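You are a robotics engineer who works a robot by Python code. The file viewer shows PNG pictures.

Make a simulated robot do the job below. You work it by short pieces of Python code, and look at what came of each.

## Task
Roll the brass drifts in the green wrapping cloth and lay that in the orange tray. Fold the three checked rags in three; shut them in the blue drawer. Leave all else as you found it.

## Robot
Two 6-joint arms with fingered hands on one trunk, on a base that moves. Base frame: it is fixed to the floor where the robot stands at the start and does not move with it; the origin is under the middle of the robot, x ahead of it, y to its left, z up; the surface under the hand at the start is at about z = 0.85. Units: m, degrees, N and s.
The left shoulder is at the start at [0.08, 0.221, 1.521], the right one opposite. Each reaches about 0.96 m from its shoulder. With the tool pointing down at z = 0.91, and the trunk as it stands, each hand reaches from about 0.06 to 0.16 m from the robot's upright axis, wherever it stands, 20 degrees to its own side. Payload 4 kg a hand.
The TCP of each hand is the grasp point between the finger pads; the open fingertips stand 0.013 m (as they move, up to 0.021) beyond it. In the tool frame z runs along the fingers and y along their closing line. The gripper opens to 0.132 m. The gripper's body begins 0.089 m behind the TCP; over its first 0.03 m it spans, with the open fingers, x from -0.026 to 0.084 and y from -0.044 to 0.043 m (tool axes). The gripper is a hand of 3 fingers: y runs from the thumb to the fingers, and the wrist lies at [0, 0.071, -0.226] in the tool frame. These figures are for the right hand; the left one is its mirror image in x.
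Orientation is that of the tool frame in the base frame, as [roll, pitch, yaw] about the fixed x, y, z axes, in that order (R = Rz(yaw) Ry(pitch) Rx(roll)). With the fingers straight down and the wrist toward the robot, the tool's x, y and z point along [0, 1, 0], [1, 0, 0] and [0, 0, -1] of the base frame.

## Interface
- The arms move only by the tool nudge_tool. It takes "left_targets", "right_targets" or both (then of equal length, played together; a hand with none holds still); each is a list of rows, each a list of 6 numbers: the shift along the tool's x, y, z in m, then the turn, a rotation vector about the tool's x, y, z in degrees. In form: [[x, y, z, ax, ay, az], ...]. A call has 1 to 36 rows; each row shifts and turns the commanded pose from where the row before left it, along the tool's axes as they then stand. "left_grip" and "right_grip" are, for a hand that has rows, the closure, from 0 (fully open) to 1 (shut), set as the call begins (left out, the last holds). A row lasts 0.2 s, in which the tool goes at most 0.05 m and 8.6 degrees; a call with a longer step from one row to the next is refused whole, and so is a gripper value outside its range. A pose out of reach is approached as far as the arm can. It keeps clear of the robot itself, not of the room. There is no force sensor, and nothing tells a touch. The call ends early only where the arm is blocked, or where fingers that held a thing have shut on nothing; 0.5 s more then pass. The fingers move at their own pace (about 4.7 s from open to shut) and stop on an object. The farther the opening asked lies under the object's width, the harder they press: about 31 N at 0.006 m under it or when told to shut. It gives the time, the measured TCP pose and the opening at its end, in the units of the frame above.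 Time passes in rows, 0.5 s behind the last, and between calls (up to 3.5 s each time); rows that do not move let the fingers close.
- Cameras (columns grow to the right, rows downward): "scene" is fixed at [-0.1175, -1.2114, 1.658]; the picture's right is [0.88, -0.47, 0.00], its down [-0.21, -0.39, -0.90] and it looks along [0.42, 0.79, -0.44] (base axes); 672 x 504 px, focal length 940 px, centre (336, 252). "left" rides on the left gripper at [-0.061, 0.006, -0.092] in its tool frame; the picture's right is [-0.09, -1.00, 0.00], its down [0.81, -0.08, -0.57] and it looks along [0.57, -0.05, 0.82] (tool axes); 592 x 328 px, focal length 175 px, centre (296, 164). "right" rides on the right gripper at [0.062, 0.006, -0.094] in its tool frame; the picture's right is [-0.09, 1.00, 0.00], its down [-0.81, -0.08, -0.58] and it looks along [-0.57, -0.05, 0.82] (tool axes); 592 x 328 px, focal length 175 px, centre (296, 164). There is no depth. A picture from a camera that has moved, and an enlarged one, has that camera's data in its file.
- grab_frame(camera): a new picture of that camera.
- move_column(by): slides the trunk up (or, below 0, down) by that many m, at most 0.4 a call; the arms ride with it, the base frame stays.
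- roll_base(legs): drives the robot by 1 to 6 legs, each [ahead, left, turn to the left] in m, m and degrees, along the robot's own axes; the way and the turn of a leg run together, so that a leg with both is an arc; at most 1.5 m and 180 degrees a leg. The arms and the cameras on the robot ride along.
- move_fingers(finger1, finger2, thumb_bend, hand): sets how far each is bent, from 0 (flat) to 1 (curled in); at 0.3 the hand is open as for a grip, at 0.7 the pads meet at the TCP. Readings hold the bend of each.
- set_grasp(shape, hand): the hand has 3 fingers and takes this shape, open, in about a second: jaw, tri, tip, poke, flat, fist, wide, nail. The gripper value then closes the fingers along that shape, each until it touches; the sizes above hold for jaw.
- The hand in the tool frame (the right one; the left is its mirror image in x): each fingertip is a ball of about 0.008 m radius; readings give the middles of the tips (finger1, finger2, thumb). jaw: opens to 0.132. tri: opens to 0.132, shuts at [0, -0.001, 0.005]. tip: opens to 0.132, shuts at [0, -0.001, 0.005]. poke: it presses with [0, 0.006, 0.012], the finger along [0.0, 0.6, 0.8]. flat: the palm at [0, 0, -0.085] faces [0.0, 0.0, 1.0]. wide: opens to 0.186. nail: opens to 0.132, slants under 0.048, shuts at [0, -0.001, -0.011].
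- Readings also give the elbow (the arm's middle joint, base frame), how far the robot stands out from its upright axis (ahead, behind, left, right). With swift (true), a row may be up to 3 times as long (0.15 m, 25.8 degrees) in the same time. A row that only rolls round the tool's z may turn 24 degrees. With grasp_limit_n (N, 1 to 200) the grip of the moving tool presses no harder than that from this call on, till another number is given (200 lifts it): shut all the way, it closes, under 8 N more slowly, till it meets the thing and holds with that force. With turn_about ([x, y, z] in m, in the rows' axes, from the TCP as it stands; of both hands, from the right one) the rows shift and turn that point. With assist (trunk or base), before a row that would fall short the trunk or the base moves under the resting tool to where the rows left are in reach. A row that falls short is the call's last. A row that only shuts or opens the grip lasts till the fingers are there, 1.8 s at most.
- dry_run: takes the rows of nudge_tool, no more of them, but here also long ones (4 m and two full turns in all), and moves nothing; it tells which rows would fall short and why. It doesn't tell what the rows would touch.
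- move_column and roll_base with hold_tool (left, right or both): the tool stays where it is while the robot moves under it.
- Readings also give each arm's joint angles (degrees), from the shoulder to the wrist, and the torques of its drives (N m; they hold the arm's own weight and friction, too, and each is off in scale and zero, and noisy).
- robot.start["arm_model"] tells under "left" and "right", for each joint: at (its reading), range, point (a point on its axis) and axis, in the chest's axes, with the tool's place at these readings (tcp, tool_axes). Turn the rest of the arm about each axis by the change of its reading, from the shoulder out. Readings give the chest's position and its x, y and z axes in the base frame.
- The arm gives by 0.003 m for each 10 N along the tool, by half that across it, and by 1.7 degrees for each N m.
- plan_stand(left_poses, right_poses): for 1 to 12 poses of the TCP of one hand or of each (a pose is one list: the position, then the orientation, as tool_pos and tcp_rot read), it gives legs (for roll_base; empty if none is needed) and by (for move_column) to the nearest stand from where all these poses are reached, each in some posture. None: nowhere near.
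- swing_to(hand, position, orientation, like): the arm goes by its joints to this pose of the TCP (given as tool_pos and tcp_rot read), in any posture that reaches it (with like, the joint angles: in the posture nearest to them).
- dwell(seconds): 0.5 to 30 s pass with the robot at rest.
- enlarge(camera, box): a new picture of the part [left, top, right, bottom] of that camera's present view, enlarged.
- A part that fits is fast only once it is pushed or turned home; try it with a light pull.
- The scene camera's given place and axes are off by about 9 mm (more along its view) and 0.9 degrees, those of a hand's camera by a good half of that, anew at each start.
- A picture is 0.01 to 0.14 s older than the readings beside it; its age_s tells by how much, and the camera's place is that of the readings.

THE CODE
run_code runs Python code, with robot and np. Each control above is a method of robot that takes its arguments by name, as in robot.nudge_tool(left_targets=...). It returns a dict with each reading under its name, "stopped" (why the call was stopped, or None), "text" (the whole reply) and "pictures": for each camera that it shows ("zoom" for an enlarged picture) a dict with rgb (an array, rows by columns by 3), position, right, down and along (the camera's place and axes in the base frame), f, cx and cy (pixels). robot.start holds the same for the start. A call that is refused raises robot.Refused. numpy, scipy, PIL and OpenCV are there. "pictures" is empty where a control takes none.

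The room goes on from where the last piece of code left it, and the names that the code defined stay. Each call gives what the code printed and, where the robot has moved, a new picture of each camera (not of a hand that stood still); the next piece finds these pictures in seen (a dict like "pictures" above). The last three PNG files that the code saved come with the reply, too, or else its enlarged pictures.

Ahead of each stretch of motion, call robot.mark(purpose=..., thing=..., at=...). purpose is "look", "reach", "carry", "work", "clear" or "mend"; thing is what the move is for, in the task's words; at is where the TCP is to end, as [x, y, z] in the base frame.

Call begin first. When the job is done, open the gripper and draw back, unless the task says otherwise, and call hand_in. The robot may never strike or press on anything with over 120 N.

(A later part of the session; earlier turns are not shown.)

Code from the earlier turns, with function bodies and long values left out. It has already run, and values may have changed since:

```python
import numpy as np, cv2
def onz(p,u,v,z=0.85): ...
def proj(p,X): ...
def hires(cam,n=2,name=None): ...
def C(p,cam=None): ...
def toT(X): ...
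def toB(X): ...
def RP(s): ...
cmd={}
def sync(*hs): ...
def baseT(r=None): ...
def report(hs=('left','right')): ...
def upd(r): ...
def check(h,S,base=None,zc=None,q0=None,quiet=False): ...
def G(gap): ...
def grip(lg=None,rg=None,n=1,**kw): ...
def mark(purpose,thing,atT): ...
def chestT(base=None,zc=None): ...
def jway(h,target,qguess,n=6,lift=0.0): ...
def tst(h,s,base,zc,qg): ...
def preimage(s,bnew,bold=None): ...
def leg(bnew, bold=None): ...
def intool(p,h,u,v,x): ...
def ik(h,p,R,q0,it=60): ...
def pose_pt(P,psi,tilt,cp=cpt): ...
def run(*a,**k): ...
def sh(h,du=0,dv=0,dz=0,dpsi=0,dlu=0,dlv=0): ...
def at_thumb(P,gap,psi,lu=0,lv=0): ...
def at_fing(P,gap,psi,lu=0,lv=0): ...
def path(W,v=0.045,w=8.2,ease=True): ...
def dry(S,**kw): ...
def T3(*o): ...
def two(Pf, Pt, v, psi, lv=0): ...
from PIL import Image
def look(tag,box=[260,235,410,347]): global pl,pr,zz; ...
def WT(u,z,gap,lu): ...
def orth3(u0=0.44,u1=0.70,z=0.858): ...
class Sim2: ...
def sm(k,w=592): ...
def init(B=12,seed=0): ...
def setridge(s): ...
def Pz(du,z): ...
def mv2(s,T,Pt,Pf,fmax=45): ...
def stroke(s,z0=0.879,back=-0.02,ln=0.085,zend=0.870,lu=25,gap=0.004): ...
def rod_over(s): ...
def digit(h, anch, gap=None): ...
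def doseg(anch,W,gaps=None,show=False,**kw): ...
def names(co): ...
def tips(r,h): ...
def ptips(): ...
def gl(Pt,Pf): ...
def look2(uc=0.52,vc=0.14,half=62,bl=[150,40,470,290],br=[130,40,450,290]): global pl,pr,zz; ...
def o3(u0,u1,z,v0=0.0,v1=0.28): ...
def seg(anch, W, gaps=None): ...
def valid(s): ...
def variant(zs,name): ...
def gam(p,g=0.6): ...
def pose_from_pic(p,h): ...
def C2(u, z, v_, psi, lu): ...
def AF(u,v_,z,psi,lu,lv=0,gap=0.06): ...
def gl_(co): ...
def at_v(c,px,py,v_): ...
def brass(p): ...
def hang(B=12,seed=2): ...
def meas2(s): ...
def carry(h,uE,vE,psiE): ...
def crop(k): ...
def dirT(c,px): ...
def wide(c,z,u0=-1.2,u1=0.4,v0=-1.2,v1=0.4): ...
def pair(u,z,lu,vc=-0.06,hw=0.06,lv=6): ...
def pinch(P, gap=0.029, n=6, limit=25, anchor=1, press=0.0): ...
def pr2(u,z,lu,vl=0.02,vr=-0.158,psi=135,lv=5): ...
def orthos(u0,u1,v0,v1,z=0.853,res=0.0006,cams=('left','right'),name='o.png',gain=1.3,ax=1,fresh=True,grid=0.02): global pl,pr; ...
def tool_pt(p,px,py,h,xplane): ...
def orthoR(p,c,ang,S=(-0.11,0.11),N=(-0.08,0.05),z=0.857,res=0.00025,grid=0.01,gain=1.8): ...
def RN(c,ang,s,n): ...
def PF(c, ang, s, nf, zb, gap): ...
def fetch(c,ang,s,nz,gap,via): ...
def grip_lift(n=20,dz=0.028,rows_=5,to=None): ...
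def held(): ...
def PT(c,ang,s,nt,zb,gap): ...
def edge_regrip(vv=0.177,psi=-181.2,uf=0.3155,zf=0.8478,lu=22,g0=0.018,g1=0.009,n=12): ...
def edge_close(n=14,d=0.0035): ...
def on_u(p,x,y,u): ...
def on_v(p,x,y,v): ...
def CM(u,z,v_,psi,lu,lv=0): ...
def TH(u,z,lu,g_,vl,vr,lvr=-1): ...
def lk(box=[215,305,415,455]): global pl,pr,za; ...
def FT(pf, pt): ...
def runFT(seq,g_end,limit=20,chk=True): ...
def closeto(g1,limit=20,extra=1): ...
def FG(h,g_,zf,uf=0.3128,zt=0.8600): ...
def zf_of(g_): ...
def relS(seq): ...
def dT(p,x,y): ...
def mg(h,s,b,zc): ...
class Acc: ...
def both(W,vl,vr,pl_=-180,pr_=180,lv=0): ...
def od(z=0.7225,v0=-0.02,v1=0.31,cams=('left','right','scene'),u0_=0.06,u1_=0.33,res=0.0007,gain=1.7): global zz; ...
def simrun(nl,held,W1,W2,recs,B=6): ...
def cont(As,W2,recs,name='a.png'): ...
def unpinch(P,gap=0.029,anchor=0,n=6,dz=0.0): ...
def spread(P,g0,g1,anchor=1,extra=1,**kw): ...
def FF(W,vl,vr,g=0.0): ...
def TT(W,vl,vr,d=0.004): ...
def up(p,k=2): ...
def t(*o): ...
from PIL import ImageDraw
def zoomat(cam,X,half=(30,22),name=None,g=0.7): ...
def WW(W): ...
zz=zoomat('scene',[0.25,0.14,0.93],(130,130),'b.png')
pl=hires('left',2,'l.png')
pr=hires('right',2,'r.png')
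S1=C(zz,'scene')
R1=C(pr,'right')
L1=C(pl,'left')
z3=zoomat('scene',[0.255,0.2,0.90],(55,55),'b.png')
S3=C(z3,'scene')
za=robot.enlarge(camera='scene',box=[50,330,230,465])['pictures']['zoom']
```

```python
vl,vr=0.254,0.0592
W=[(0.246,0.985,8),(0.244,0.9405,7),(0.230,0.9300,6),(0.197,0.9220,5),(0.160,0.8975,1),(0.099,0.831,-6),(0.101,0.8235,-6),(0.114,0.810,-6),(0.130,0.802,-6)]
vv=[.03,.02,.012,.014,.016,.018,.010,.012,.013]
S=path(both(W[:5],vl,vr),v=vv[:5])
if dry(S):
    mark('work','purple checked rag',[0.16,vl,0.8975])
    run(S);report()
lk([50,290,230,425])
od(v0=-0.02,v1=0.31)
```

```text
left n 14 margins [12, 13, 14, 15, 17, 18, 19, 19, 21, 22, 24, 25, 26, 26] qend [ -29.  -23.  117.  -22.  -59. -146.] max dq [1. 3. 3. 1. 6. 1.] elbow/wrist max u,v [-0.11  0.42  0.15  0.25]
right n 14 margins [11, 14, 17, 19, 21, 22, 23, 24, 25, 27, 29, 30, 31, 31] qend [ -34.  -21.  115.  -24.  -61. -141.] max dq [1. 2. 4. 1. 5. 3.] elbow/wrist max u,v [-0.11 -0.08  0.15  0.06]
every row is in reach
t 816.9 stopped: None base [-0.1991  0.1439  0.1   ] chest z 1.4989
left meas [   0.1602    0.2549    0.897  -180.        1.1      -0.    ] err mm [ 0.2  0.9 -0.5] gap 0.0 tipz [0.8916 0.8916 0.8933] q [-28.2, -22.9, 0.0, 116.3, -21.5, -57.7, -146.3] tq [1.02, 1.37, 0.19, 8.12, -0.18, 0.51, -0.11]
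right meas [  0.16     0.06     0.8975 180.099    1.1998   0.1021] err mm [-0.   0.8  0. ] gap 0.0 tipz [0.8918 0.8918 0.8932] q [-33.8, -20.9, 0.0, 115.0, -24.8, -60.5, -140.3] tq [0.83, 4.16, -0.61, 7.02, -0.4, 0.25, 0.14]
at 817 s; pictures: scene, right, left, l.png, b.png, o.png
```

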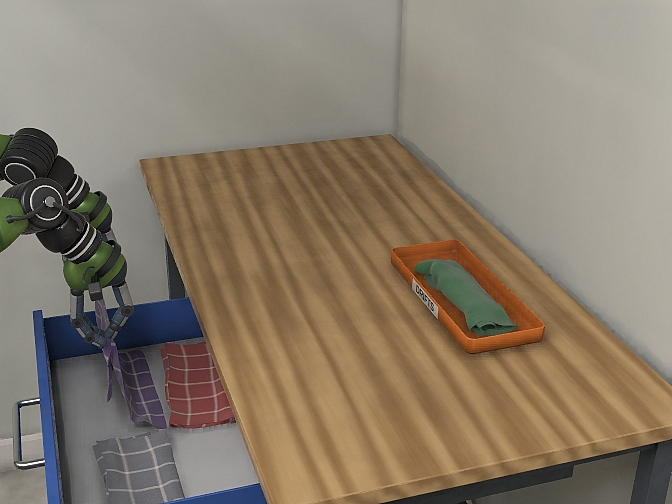

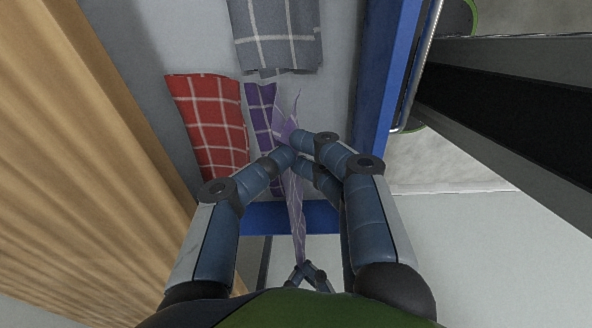

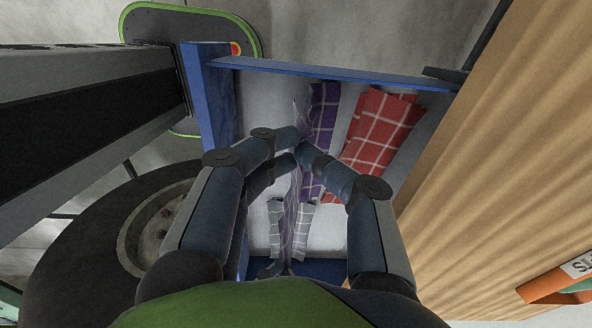

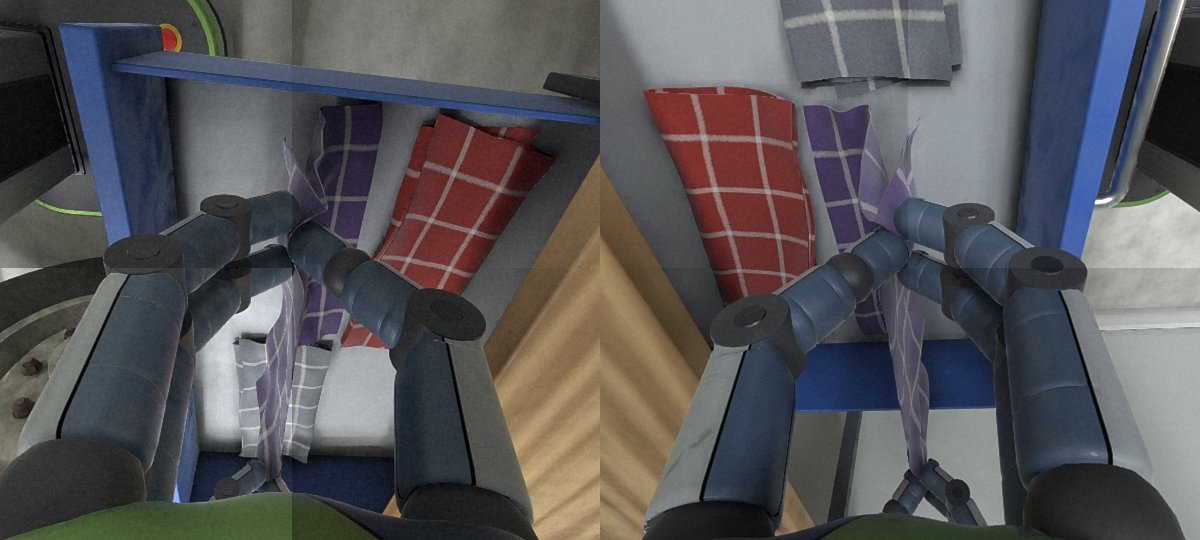

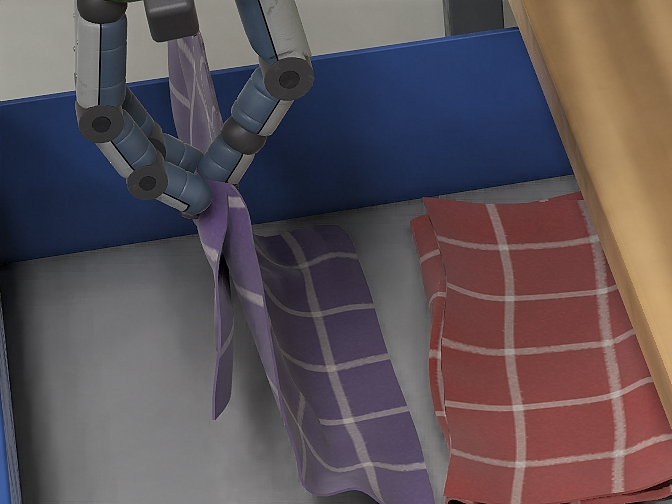

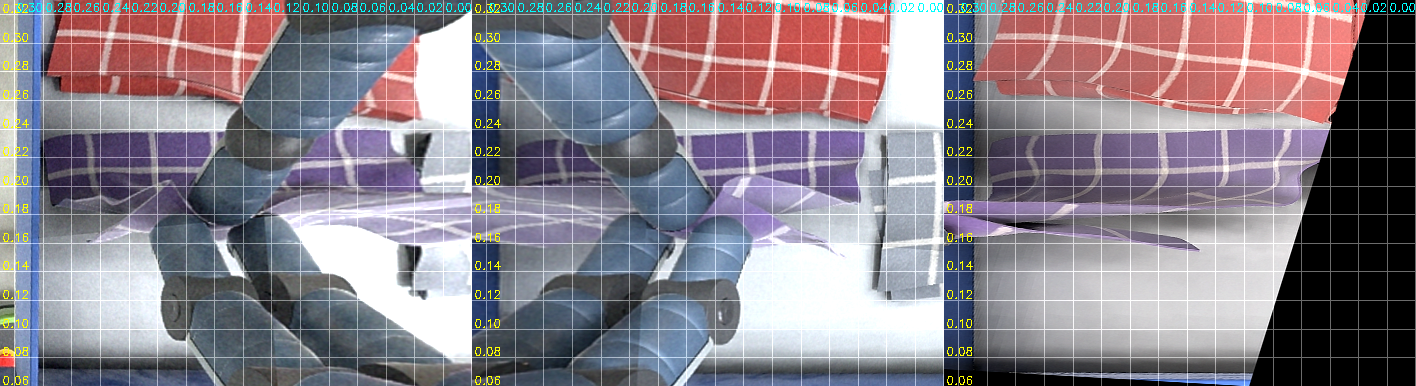

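```python
vl,vr=0.2515,0.0567
W2=W[5:]+[(0.158,0.795,-6),(0.183,0.781,-6)]
S=path(both(W2,vl,vr),v=[.018,.010,.012,.013,.014,.014])
if dry(S):
    mark('work','purple checked rag',[0.183,vl,0.781])
    run(S);report()
lk([70,320,220,445])
od(v0=-0.02,v1=0.31)
```

```text
left n 15 margins [27, 28, 30, 31, 32, 34, 34, 33, 32, 30, 29, 27, 26, 25, 25] qend [ -24.  -13.   91.  -18.  -48. -147.] max dq [1. 2. 3. 1. 2. 2.] elbow/wrist max u,v [-0.16  0.44  0.14  0.25]
right n 15 margins [32, 33, 34, 35, 37, 38, 38, 38, 36, 35, 33, 32, 30, 29, 29] qend [ -27.  -12.   89.  -20.  -49. -143.] max dq [2. 2. 3. 1. 2. 2.] elbow/wrist max u,v [-0.15 -0.09  0.14  0.06]
every row is in reach
t 821.5 stopped: None base [-0.1991  0.1439  0.1   ] chest z 1.4989
left meas [   0.1834    0.2526    0.7809 -179.9      -5.8      -0.0101] err mm [ 0.4  1.1 -0.1] gap 0.0 tipz [0.776  0.776  0.7764] q [-23.8, -12.8, 0.0, 90.2, -18.1, -46.9, -147.5] tq [0.39, 4.05, 0.29, 7.6, -0.25, 0.52, -0.05]
right meas [  0.1835   0.0575   0.7814 180.2052  -6.0003   0.0787] err mm [0.5 0.8 0.4] gap 0.0 tipz [0.7773 0.7764 0.7765] q [-27.7, -11.5, 0.0, 89.1, -20.3, -48.5, -142.7] tq [-0.19, 6.91, -0.21, 6.71, -0.35, 0.24, 0.1]
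at 822 s; pictures: scene, right, left, l.png, b.png, o.png
```

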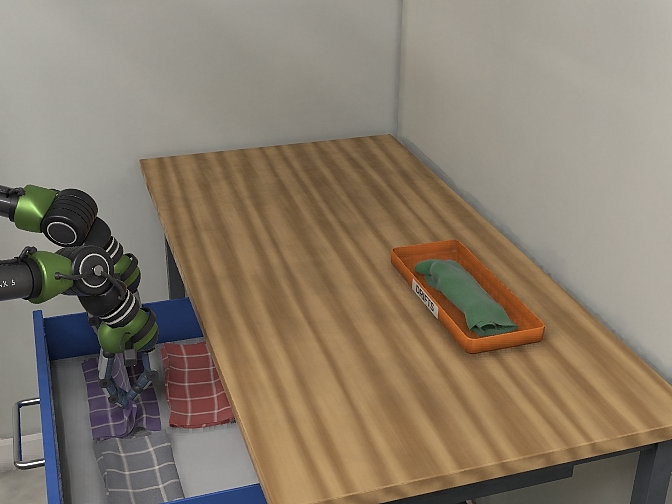

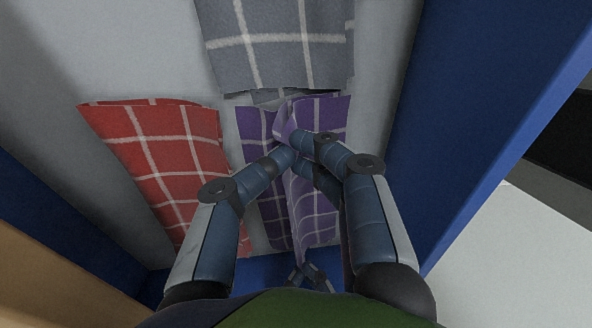

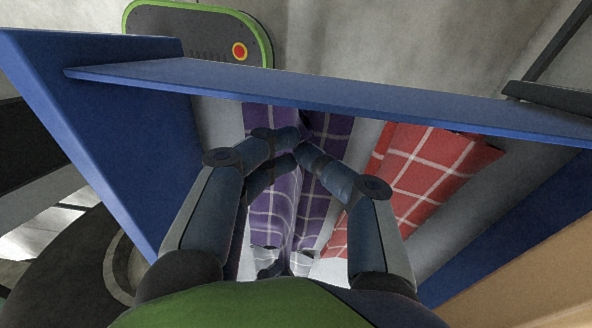

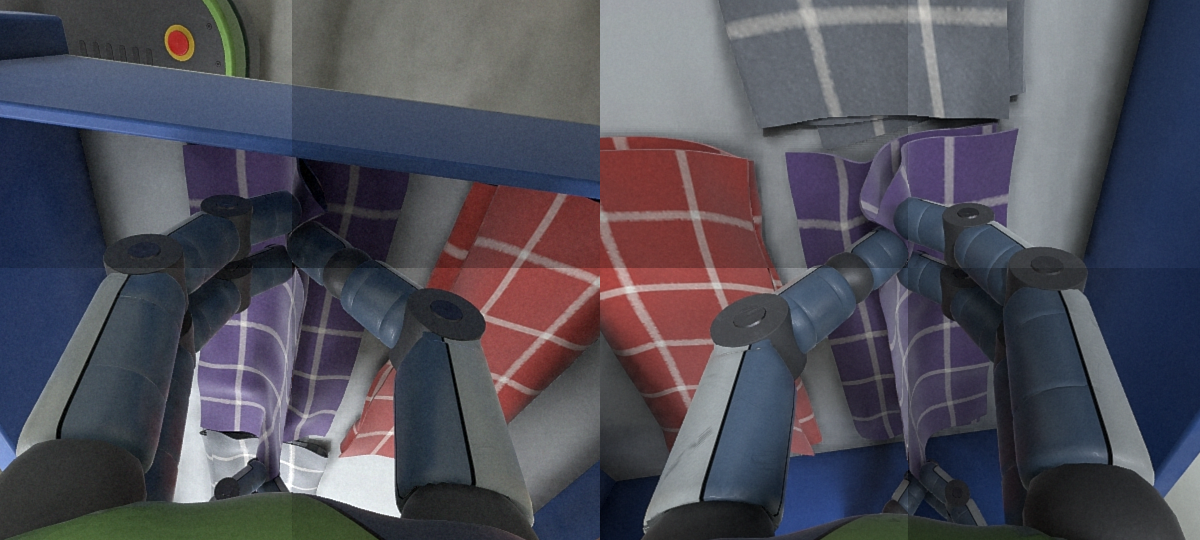

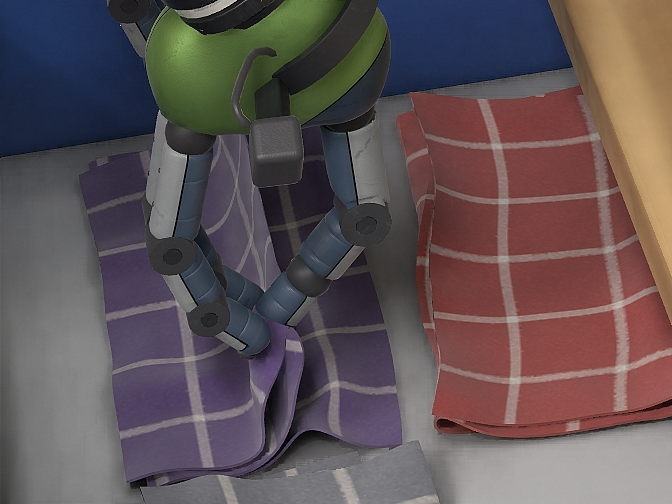

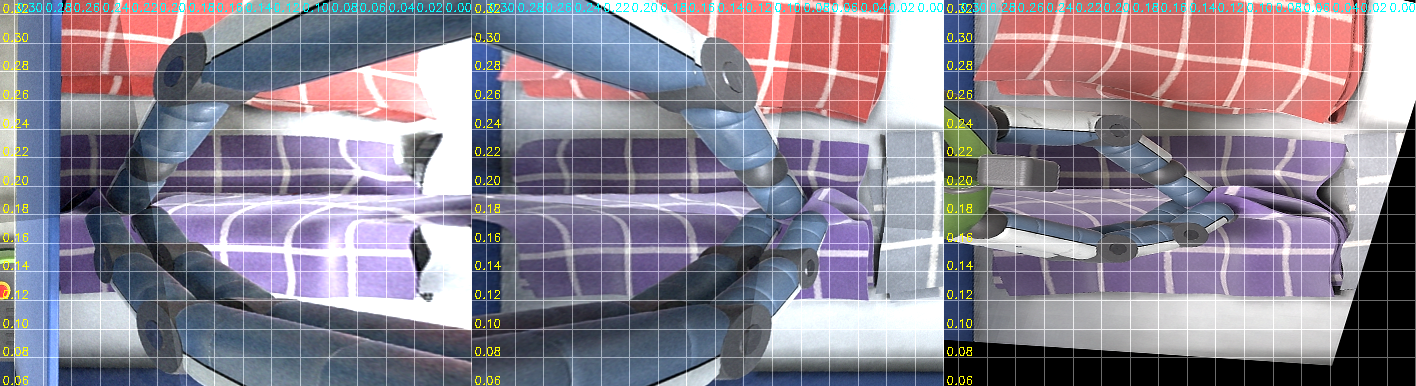

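```python
mark('work','purple checked rag',[0.209,vl,0.753])
run(path(both([(0.198,0.768,-7),(0.209,0.753,-9)],vl,vr),v=[.012,.010]))
mark('clear','purple checked rag',[0.226,vl,0.785])
unpinch(['left','right'],gap=0.022,anchor=1,n=5,dz=0.002)
run(path(both([(0.226,0.764,-5),(0.226,0.787,1)],vl,vr),v=[.010,.014]));report()
lk([70,320,220,445])
od(v0=-0.02,v1=0.31)
```

```text
t 825.5 stopped: None base [-0.1991  0.1439  0.1   ] chest z 1.4989
left meas [   0.227     0.252     0.7867 -179.901     1.1998    0.1021] err mm [ 1.   0.5 -0.3] gap 0.024 tipz [0.7809 0.7814 0.7833] q [-22.7, -10.5, 0.0, 87.9, -22.9, -40.6, -144.9] tq [0.85, 5.02, 0.03, 8.05, -0.03, 0.48, -0.09]
right meas [  0.2269   0.0579   0.7871 180.1984   0.8993   0.2031] err mm [0.9 1.2 0.1] gap 0.0218 tipz [0.7822 0.7824 0.7841] q [-26.2, -9.3, 0.0, 86.9, -25.3, -42.4, -140.3] tq [0.36, 7.18, -0.42, 6.98, -0.28, 0.32, 0.16]
at 826 s; pictures: scene, right, left, l.png, b.png, o.png
```

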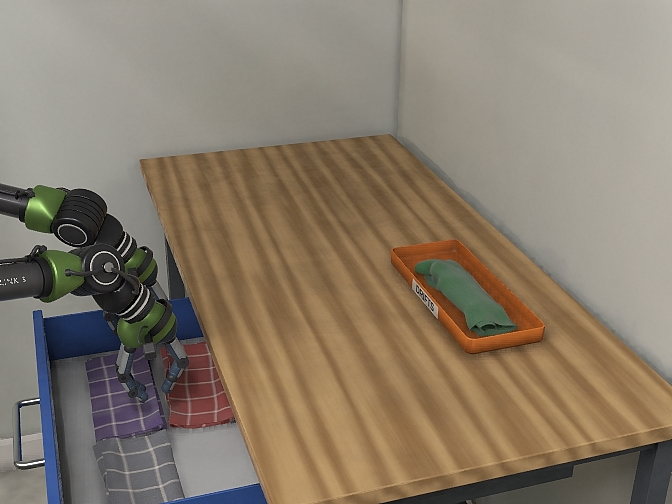

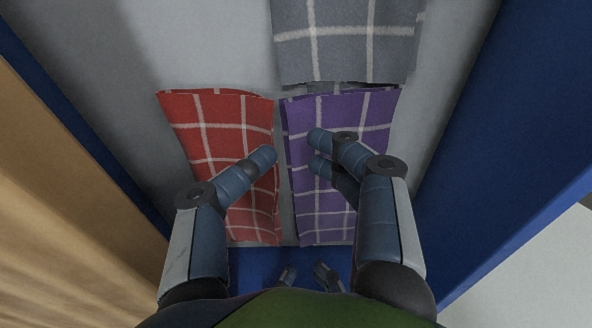

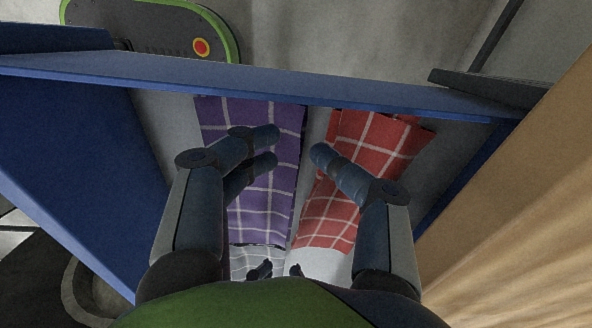

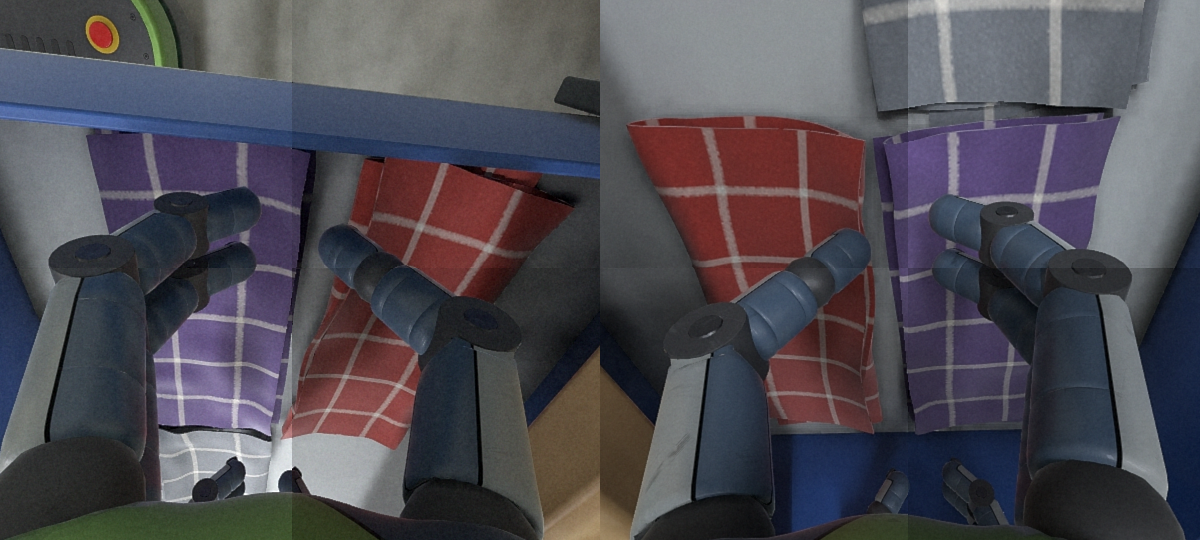

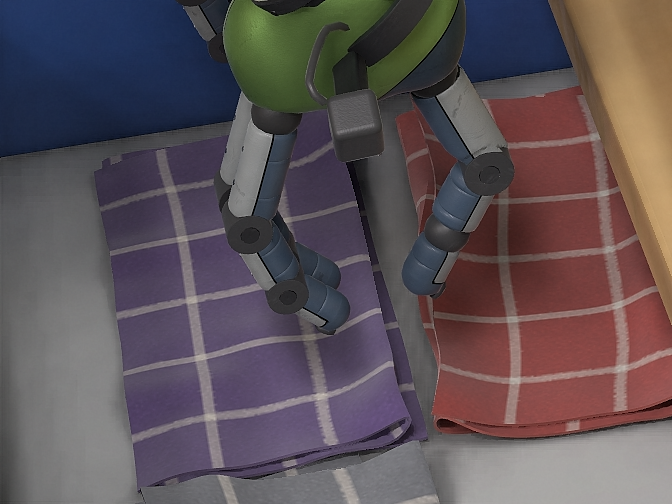

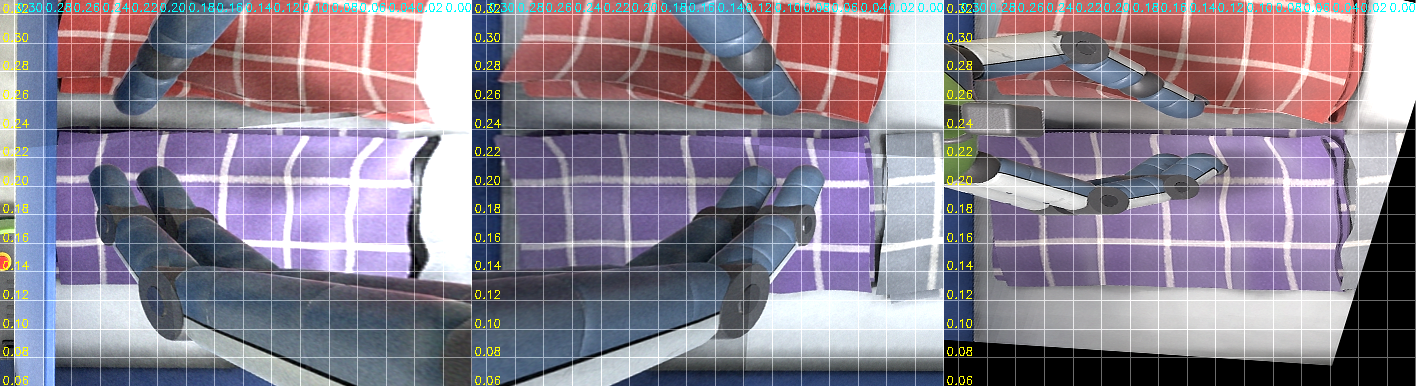

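```python
b=baseT();print(b)
for bu in (b[0],-0.28,-0.32):
  bb=[bu,b[1],b[2]]
  for s in ([0.012,0.028,0.7665,180,32,0],[-0.005,0.028,0.83,180,30,0],[0.0,0.028,0.87,180,20,0],[0.29,0.028,0.7665,180,35,0],[-0.015,0.028,0.765,90,0,0],[0.266,0.028,0.765,90,0,0]):
    print(round(bu,2),s,mg('right',s,bb,1.4989))
```

```text
[-0.1991  0.1439  0.1   ]
-0.2 [0.012, 0.028, 0.7665, 180, 32, 0] (-9, [-116, -28, 83, -60, -100, -48])
-0.2 [-0.005, 0.028, 0.83, 180, 30, 0] (-14, [-121, -34, 100, -58, -108, -56])
-0.2 [0.0, 0.028, 0.87, 180, 20, 0] (3, [-104, -40, 115, -57, -94, -70])
-0.2 [0.29, 0.028, 0.7665, 180, 35, 0] (46, [-25, -10, 69, -118, -28, -51])
-0.2 [-0.015, 0.028, 0.765, 90, 0, 0] (9, [-60, -23, 94, -19, -106, -30])
-0.2 [0.266, 0.028, 0.765, 90, 0, 0] (25, [-24, 11, 61, -36, -90, -60])
-0.28 [0.012, 0.028, 0.7665, 180, 32, 0] (33, [-74, -29, 84, -83, -67, -59])
-0.28 [-0.005, 0.028, 0.83, 180, 30, 0] (27, [-80, -36, 101, -75, -73, -69])
-0.28 [0.0, 0.028, 0.87, 180, 20, 0] (27, [-62, -39, 114, -63, -59, -91])
-0.28 [0.29, 0.028, 0.7665, 180, 35, 0] (35, [-19, 1, 57, -129, -24, -44])
-0.28 [-0.015, 0.028, 0.765, 90, 0, 0] (13, [-43, -16, 89, -28, -102, -45])
-0.28 [0.266, 0.028, 0.765, 90, 0, 0] (33, [-20, 28, 35, -38, -81, -57])
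-0.32 [0.012, 0.028, 0.7665, 180, 32, 0] (39, [-56, -27, 83, -93, -52, -60])
-0.32 [-0.005, 0.028, 0.83, 180, 30, 0] (32, [-61, -34, 100, -81, -56, -74])
-0.32 [0.0, 0.028, 0.87, 180, 20, 0] (31, [-48, -35, 113, -60, -48, -101])
-0.32 [0.29, 0.028, 0.7665, 180, 35, 0] (29, [-17, 8, 49, -135, -24, -37])
-0.32 [-0.015, 0.028, 0.765, 90, 0, 0] (15, [-38, -12, 85, -31, -100, -50])
-0.32 [0.266, 0.028, 0.765, 90, 0, 0] (-99, None)
at 826 s; pictures: none, as the robot has not moved
```

```python
WL=[[0.222,0.252,0.83,-178,2,0],[0.19,0.27,0.93,-168,6,0],[0.16,0.30,0.97,-160,8,0]]
WR=[[0.222,0.057,0.83,180,3,0],[0.17,0.042,0.89,180,12,0],[0.10,0.03,0.895,180,22,0]]
S=path({'left':WL,'right':WR},v=[0.025,0.04,0.04])
if dry(S):
    mark('clear','purple checked rag',WR[-1])
    run(S);report()
lk([20,300,290,502])
zz=za
orthos(0.04,0.42,-0.26,0.32,z=0.727,res=0.0008,cams=('right','scene'),fresh=False,gain=1.6,ax=0)
```

```text
left n 8 margins [27, 27, 29, 31, 30, 24, 19, 17] qend [ -26.  -28.  130.  -33.  -68. -130.] max dq [1. 3. 8. 3. 5. 4.] elbow/wrist max u,v [-0.15  0.43  0.15  0.28]
right n 8 margins [31, 30, 31, 32, 35, 31, 29, 28] qend [-58. -38. 118. -63. -57. -96.] max dq [11.  6.  7. 14.  5. 18.] elbow/wrist max u,v [-0.14 -0.09  0.15  0.06]
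every row is in reach
t 828.3 stopped: None base [-0.1991  0.1439  0.1   ] chest z 1.4989
left meas [   0.1607    0.3009    0.9691 -160.0124    7.9423   -0.2056] err mm [ 0.7  0.9 -0.9] gap 0.024 tipz [0.9607 0.9623 0.9679] q [-25.2, -27.3, 0.0, 129.5, -32.6, -67.0, -130.6] tq [0.99, 0.3, 0.17, 7.97, -0.2, 0.64, -0.07]
right meas [  0.0999   0.0303   0.8954 180.1     22.1      0.0386] err mm [-0.1  0.3  0.4] gap 0.0218 tipz [0.8841 0.884  0.8998] q [-57.3, -37.9, 0.0, 117.0, -63.6, -56.3, -95.6] tq [1.06, -2.91, -1.04, 7.49, -0.67, 0.04, 0.02]
at 828 s; pictures: scene, right, left, l.png, b.png, o.png
```

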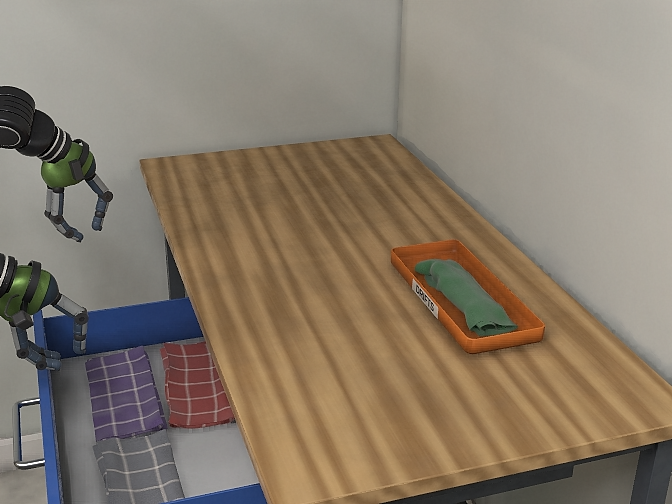

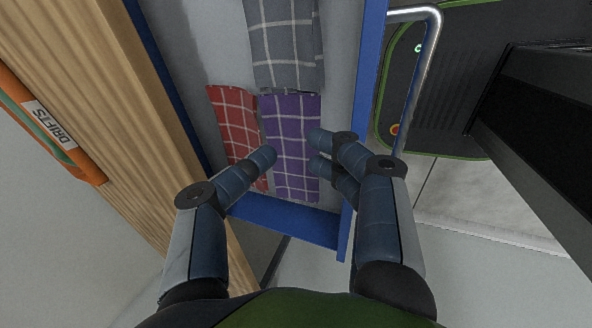

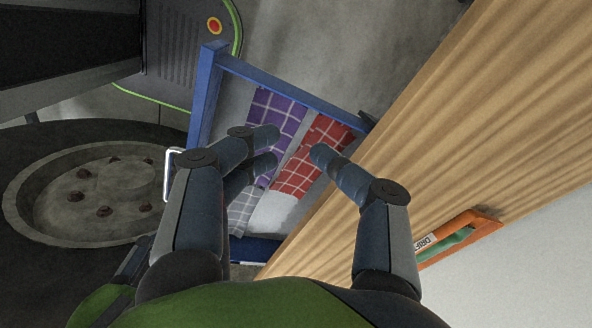

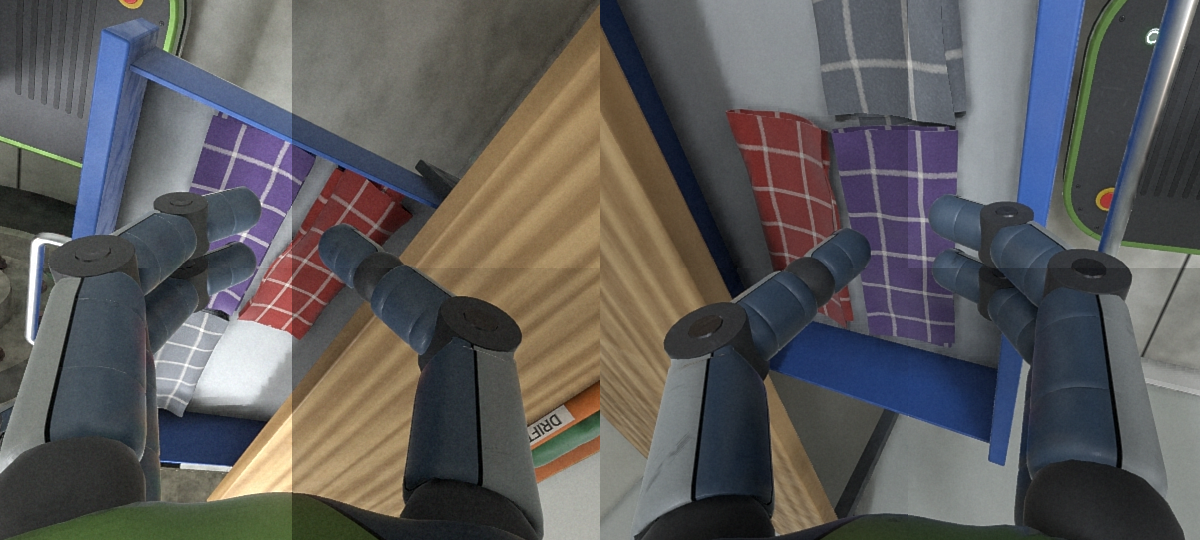

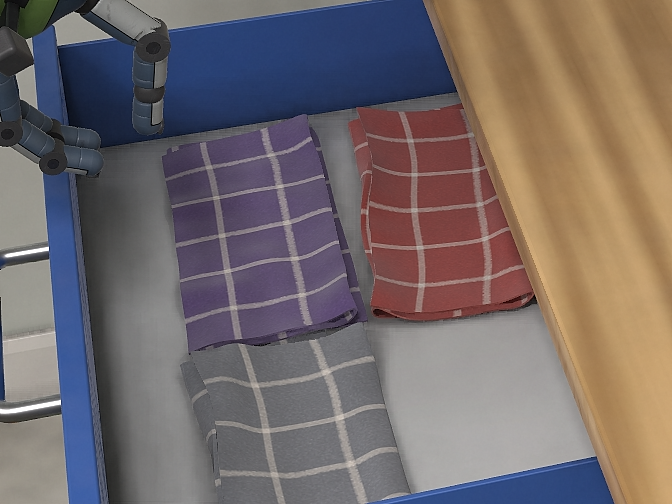

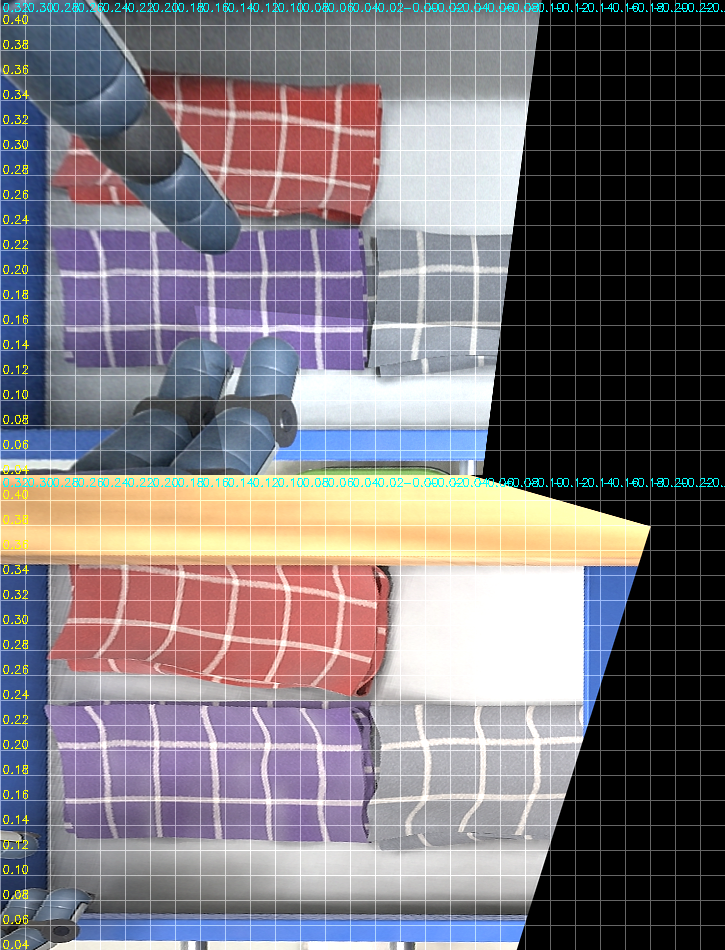

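```python
mark('reach','blue drawer',[0.015,0.028,0.7665])
upd(robot.roll_base(legs=[leg([-0.289,0.144,0.0])]));sync();report()
pr=hires('right',2,'r.png')
R1=C(pr,'right')
im=Image.fromarray(gam(pr,0.8));d=ImageDraw.Draw(im)
for v in (-0.03,0.0,0.028,0.06,0.09):
    x,y=proj(R1,toB(np.array([0.015,v,0.7665])));d.ellipse([x-4,y-4,x+4,y+4],outline='red',width=2)
    x,y=proj(R1,toB(np.array([0.054,v,0.816])));d.ellipse([x-4,y-4,x+4,y+4],outline='yellow',width=2)
im.save('r.png')
```

```text
t 830.2 stopped: None base [-0.2948  0.1444  0.1   ] chest z 1.4989
left meas [   0.0702    0.3004    0.9685 -160.0124    7.9423   -0.2056] err mm [0. 0. 0.] gap 0.024 tipz [0.9601 0.9617 0.9673] q [-25.3, -27.3, 0.0, 129.5, -32.6, -67.0, -130.5] tq [1.07, 0.21, 0.27, 8.11, -0.25, 0.5, -0.1]
right meas [  0.0093   0.03     0.8952 180.1194  22.0001  -0.0566] err mm [0. 0. 0.] gap 0.0218 tipz [0.8839 0.8838 0.8996] q [-57.3, -37.9, 0.0, 117.0, -63.6, -56.3, -95.7] tq [1.38, -3.24, -0.95, 7.0, -0.76, 0.12, -0.04]
at 830 s; pictures: scene, right, left, r.png
```

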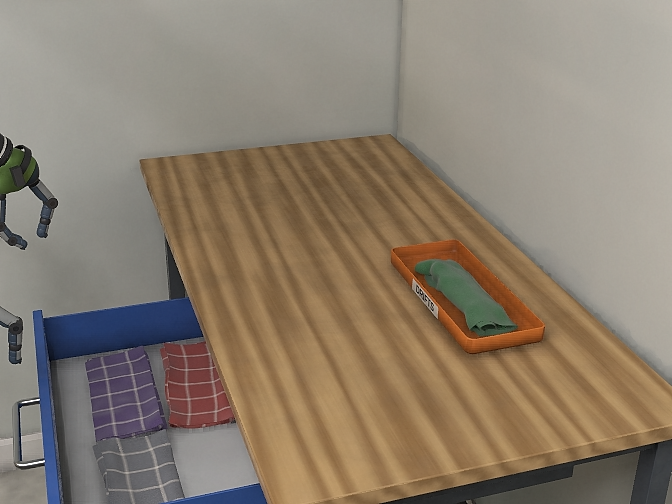

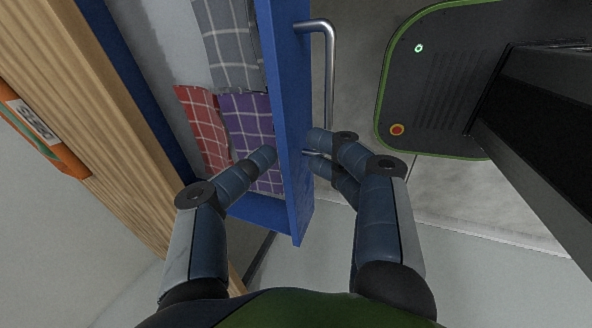

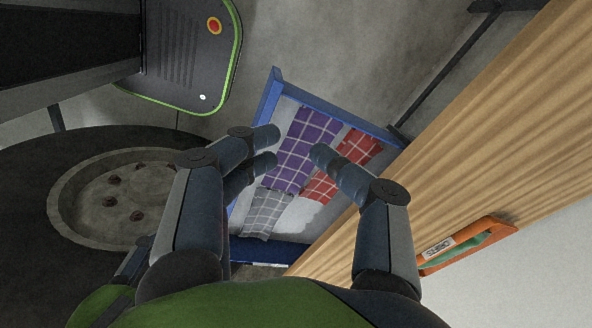

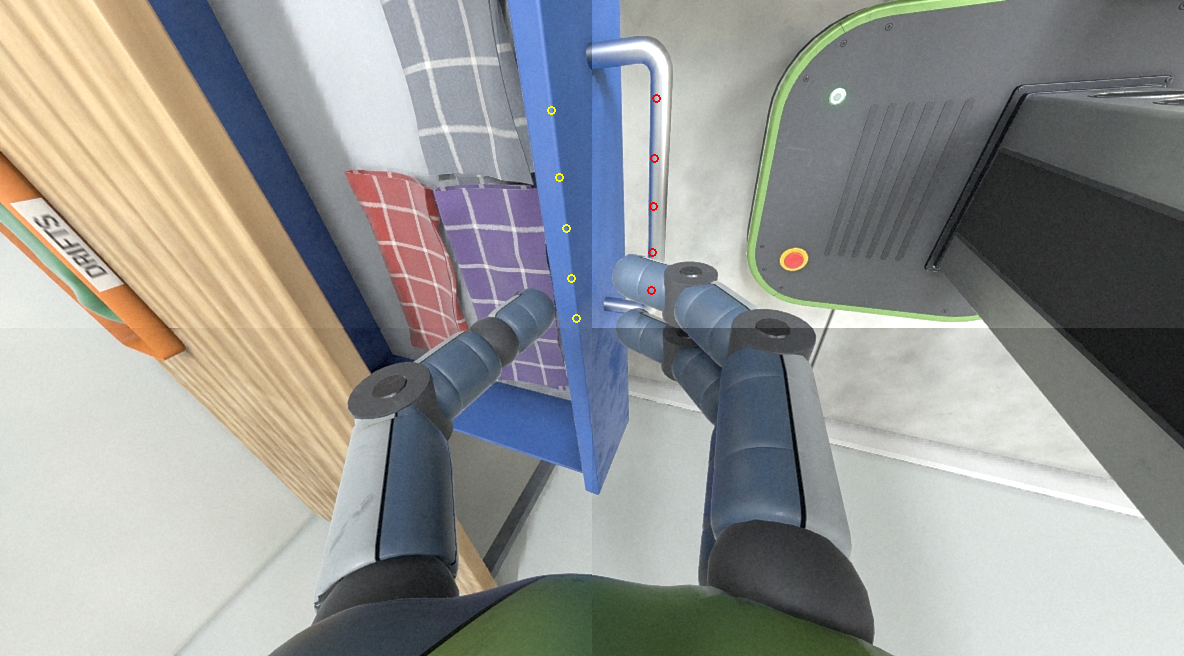

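```python
WR=[[-0.018,0.029,0.845,180,31,0],[-0.010,0.028,0.798,180,35,0]]
S=path({'right':WR},v=[0.03,0.02])
if dry(S):
    run(S,rg=G(0.028));report(['right'])
pr2=hires('right',2)
R2=C(pr2,'right')
im=Image.fromarray(gam(pr2,0.8));d=ImageDraw.Draw(im)
for v in (-0.02,0.0,0.028,0.06,0.09):
    x,y=proj(R2,toB(np.array([0.012,v,0.7665])));d.ellipse([x-4,y-4,x+4,y+4],outline='red',width=2)
im.save('r.png')
```

```text
right n 6 margins [28, 28, 26, 23, 23, 25] qend [-82. -32.  90. -81. -75. -60.] max dq [12.  2.  7.  6. 10. 13.] elbow/wrist max u,v [-0.23 -0.24 -0.15  0.03]
every row is in reach
t 831.8 stopped: None base [-0.2946  0.1444  0.1   ] chest z 1.4989
right meas [ -0.0105   0.0277   0.7983 180.1685  34.9995   0.2094] err mm [-0.5 -0.3  0.3] gap 0.0274 tipz [0.7814 0.7823 0.8085] q [-83.2, -31.2, 0.0, 88.6, -80.7, -76.5, -59.4] tq [0.9, -2.8, -0.45, 5.42, -0.95, -0.41, 0.05]
at 832 s; pictures: scene, right, r.png
```

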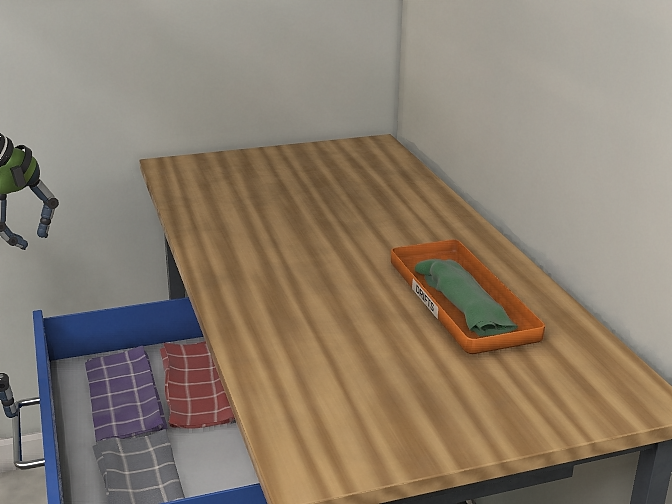

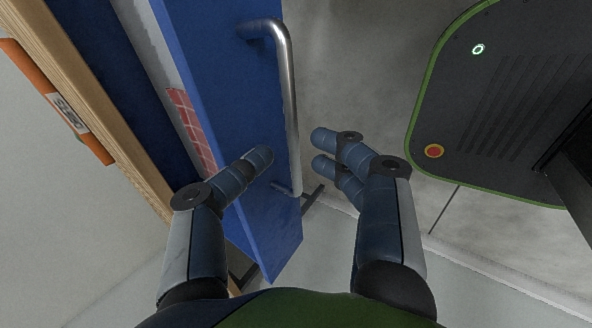

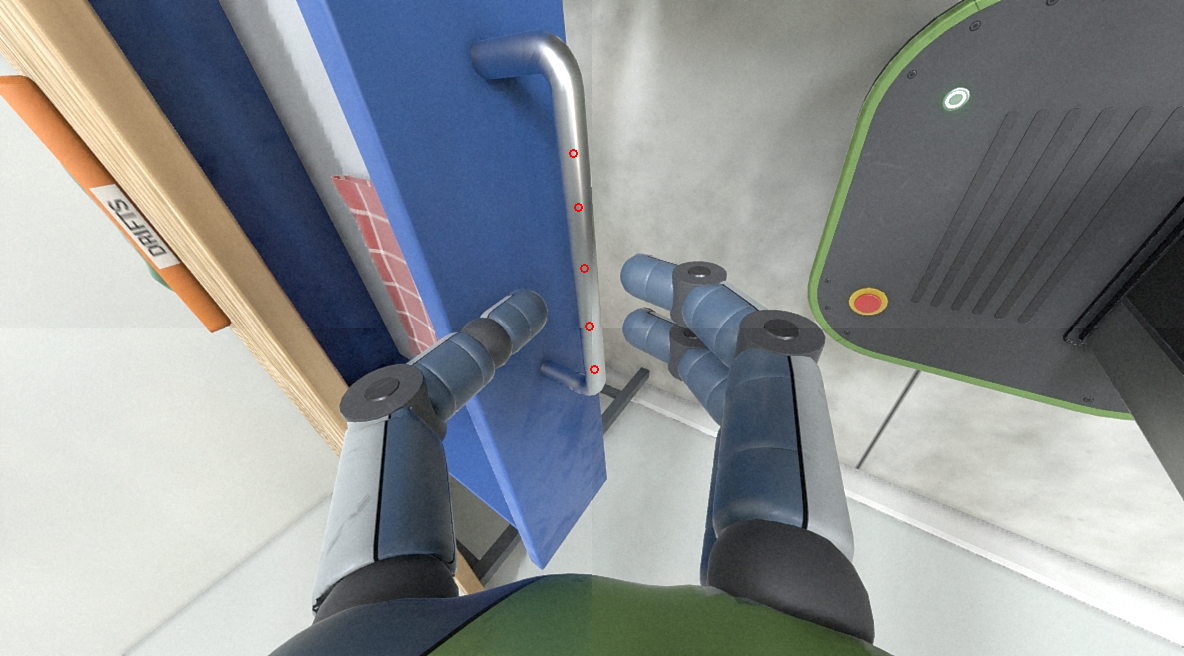

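```python
run(path({'right':[[0.0115,0.028,0.7672,180,35,0]]},v=0.012))
mark('work','blue drawer',[0.2925,0.028,0.7665])
run({'right':np.array([cmd['right']]*4)},rg=1.0,grasp_limit_n=25)
report(['right'])
S=path({'right':[[0.03,0.028,0.7672,180,35,0],[0.15,0.028,0.7672,180,38,0],[0.265,0.028,0.7672,180,41,0]]},v=[0.010,0.024,0.022])
if dry(S):
    run(S);report(['right'])
pr2=hires('right',2,'r.png')
za=robot.enlarge(camera='scene',box=[100,300,330,502])['pictures']['zoom'];Image.fromarray(gam(za,0.8)).save('b.png')
```

```text
t 835.1 stopped: None base [-0.2944  0.1444  0.1   ] chest z 1.4989
right meas [  0.0127   0.0278   0.767  180.0685  34.9998   0.1483] err mm [ 1.2 -0.2 -0.2] gap 0.0074 tipz [0.7571 0.7576 0.7702] q [-71.4, -27.3, 0.0, 80.2, -88.7, -66.4, -55.5] tq [-1.19, -2.46, 0.41, 4.65, -0.37, -0.21, 0.11]
right n 14 margins [38, 39, 40, 41, 43, 46, 48, 44, 41, 37, 34, 30, 27, 25] qend [ -21.   -0.   55. -139.  -32.  -33.] max dq [8. 3. 4. 5. 6. 3.] elbow/wrist max u,v [-0.18 -0.06  0.06  0.03]
every row is in reach
t 838.4 stopped: None base [-0.2946  0.1444  0.1   ] chest z 1.4989
right meas [  0.2578   0.0262   0.7614 180.2     40.7998   0.1424] err mm [-7.2 -1.8 -5.8] gap 0.0038 tipz [0.755  0.7546 0.7603] q [-21.0, -0.1, 0.0, 52.8, -140.5, -33.9, -30.8] tq [2.26, 28.26, -0.2, 15.47, -1.57, -3.38, 0.14]
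at 838 s; pictures: scene, right, r.png, b.png
```

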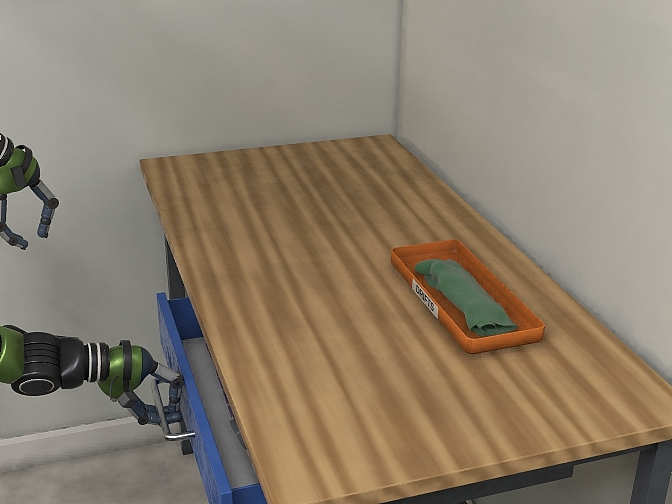

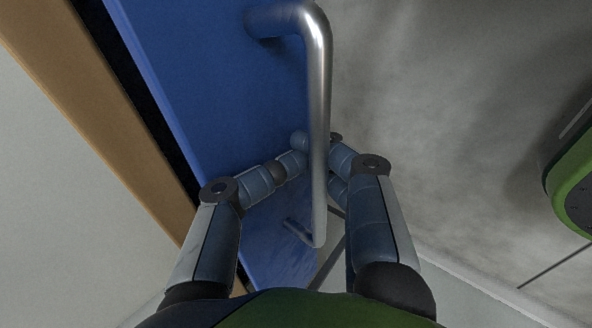

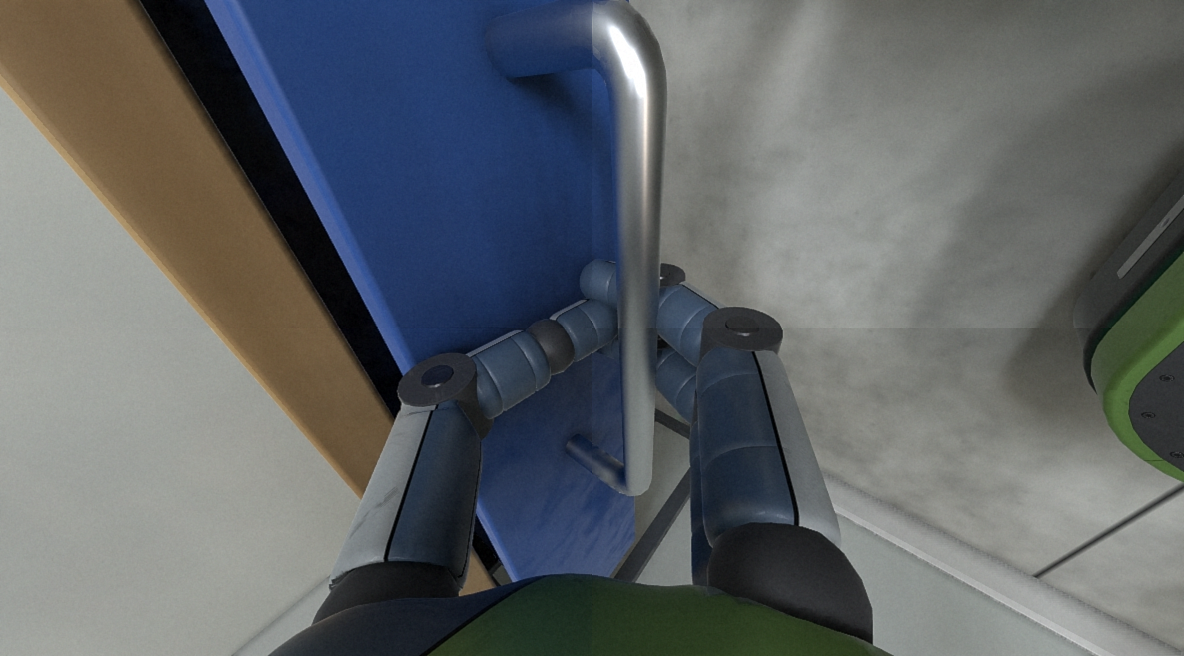

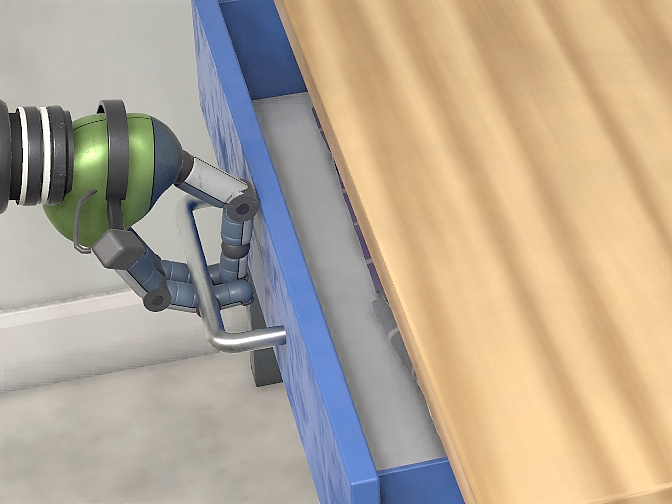

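```python
R2=C(pr2,'right');S1=C(za,'scene')
print('knuckle',t((R2,436,377,1),(S1,240,208,1)),np.round(on_v(R2,436,377,0.016),4))
print('post base',t((R2,500,48,1),(S1,283,337,1)))
print('bar',np.round(toT(onz(R2,640,200,0.7665)),4))
print('panel top',np.round(toT(onz(R2,375,300,0.816)),4), np.round(toT(onz(S1,352,483,0.816)),4))
print('table edge',np.round(toT(onz(R2,232,300,0.85)),4),np.round(toT(onz(R2,320,300,0.82)),4))
ptips()
b=baseT()
for s in ([0.27,0.028,0.761,180,48,0],[0.30,0.028,0.761,180,55,0],[0.325,0.028,0.761,180,56,0]): print(mg('right',s,b,1.4989),check('right',np.array([s]))[0])
```

```text
knuckle (array([0.2574, 0.0154, 0.8167]), [0.0001, 0.0001]) [0.2583 0.016  0.8163]
post base (array([ 0.2697, -0.0527,  0.7663]), [0.0019, 0.0019])
bar [ 0.2293 -0.0195  0.7665]
panel top [0.2825 0.001  0.816 ] [ 0.2706 -0.2532  0.816 ]
table edge [0.5673 0.0784 0.85  ] [0.3517 0.022  0.82  ]
left fingers [0.0532 0.294  0.9609] thumb [0.0893 0.3073 0.9673]
right fingers [0.2547 0.0261 0.7548] thumb [0.251  0.027  0.7603]
right n 1 margins [15] qend [ -21.    4.   42. -149.  -46.  -21.] max dq  elbow/wrist max u,v [-0.15 -0.05  0.06  0.03]
(15, [-21, 4, 42, -149, -46, -21]) [14.5095]
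right n 1 margins [-99] qend [ -20.   16.   17. -158.  -63.  -12.] max dq  elbow/wrist max u,v [-0.08 -0.03  0.07  0.03]
(-99, None) [-99]
right n 1 margins [-99] qend [ -19.   22.    9. -161.  -66.  -10.] max dq  elbow/wrist max u,v [-0.05 -0.02  0.09  0.03]
(-99, None) [-99]
at 838 s; pictures: none, as the robot has not moved
```

```python
b=baseT()
for s in ([0.33,0.028,0.745,180,41,0],[0.33,0.028,0.745,180,38,0]): print(mg('right',s,b,1.4989),check('right',np.array([s]))[0])
S=path({'right':[[0.257,0.027,0.756,180,41,0],[0.262,0.027,0.747,180,41,0],[0.29,0.027,0.745,180,41,0],[0.322,0.027,0.745,180,41,0]]},v=[0.008,0.008,0.014,0.009])
ok=dry(S)
```

```text
right n 1 margins [8] qend [ -17.   22.   15. -156.  -45.  -15.] max dq  elbow/wrist max u,v [-0.04 -0.02  0.13  0.03]
(8, [-17, 22, 15, -156, -45, -15]) [7.9768]
right n 1 margins [12] qend [ -17.   18.   27. -152.  -36.  -20.] max dq  elbow/wrist max u,v [-0.07 -0.03  0.14  0.03]
(12, [-17, 18, 27, -152, -36, -20]) [12.3086]
right n 10 margins [24, 23, 21, 19, 17, 15, 14, 13, 11, 10] qend [ -17.   17.   24. -154.  -42.  -17.] max dq [1. 3. 4. 2. 2. 2.] elbow/wrist max u,v [-0.07 -0.03  0.12  0.03]
every row is in reach
at 838 s; pictures: scene
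```

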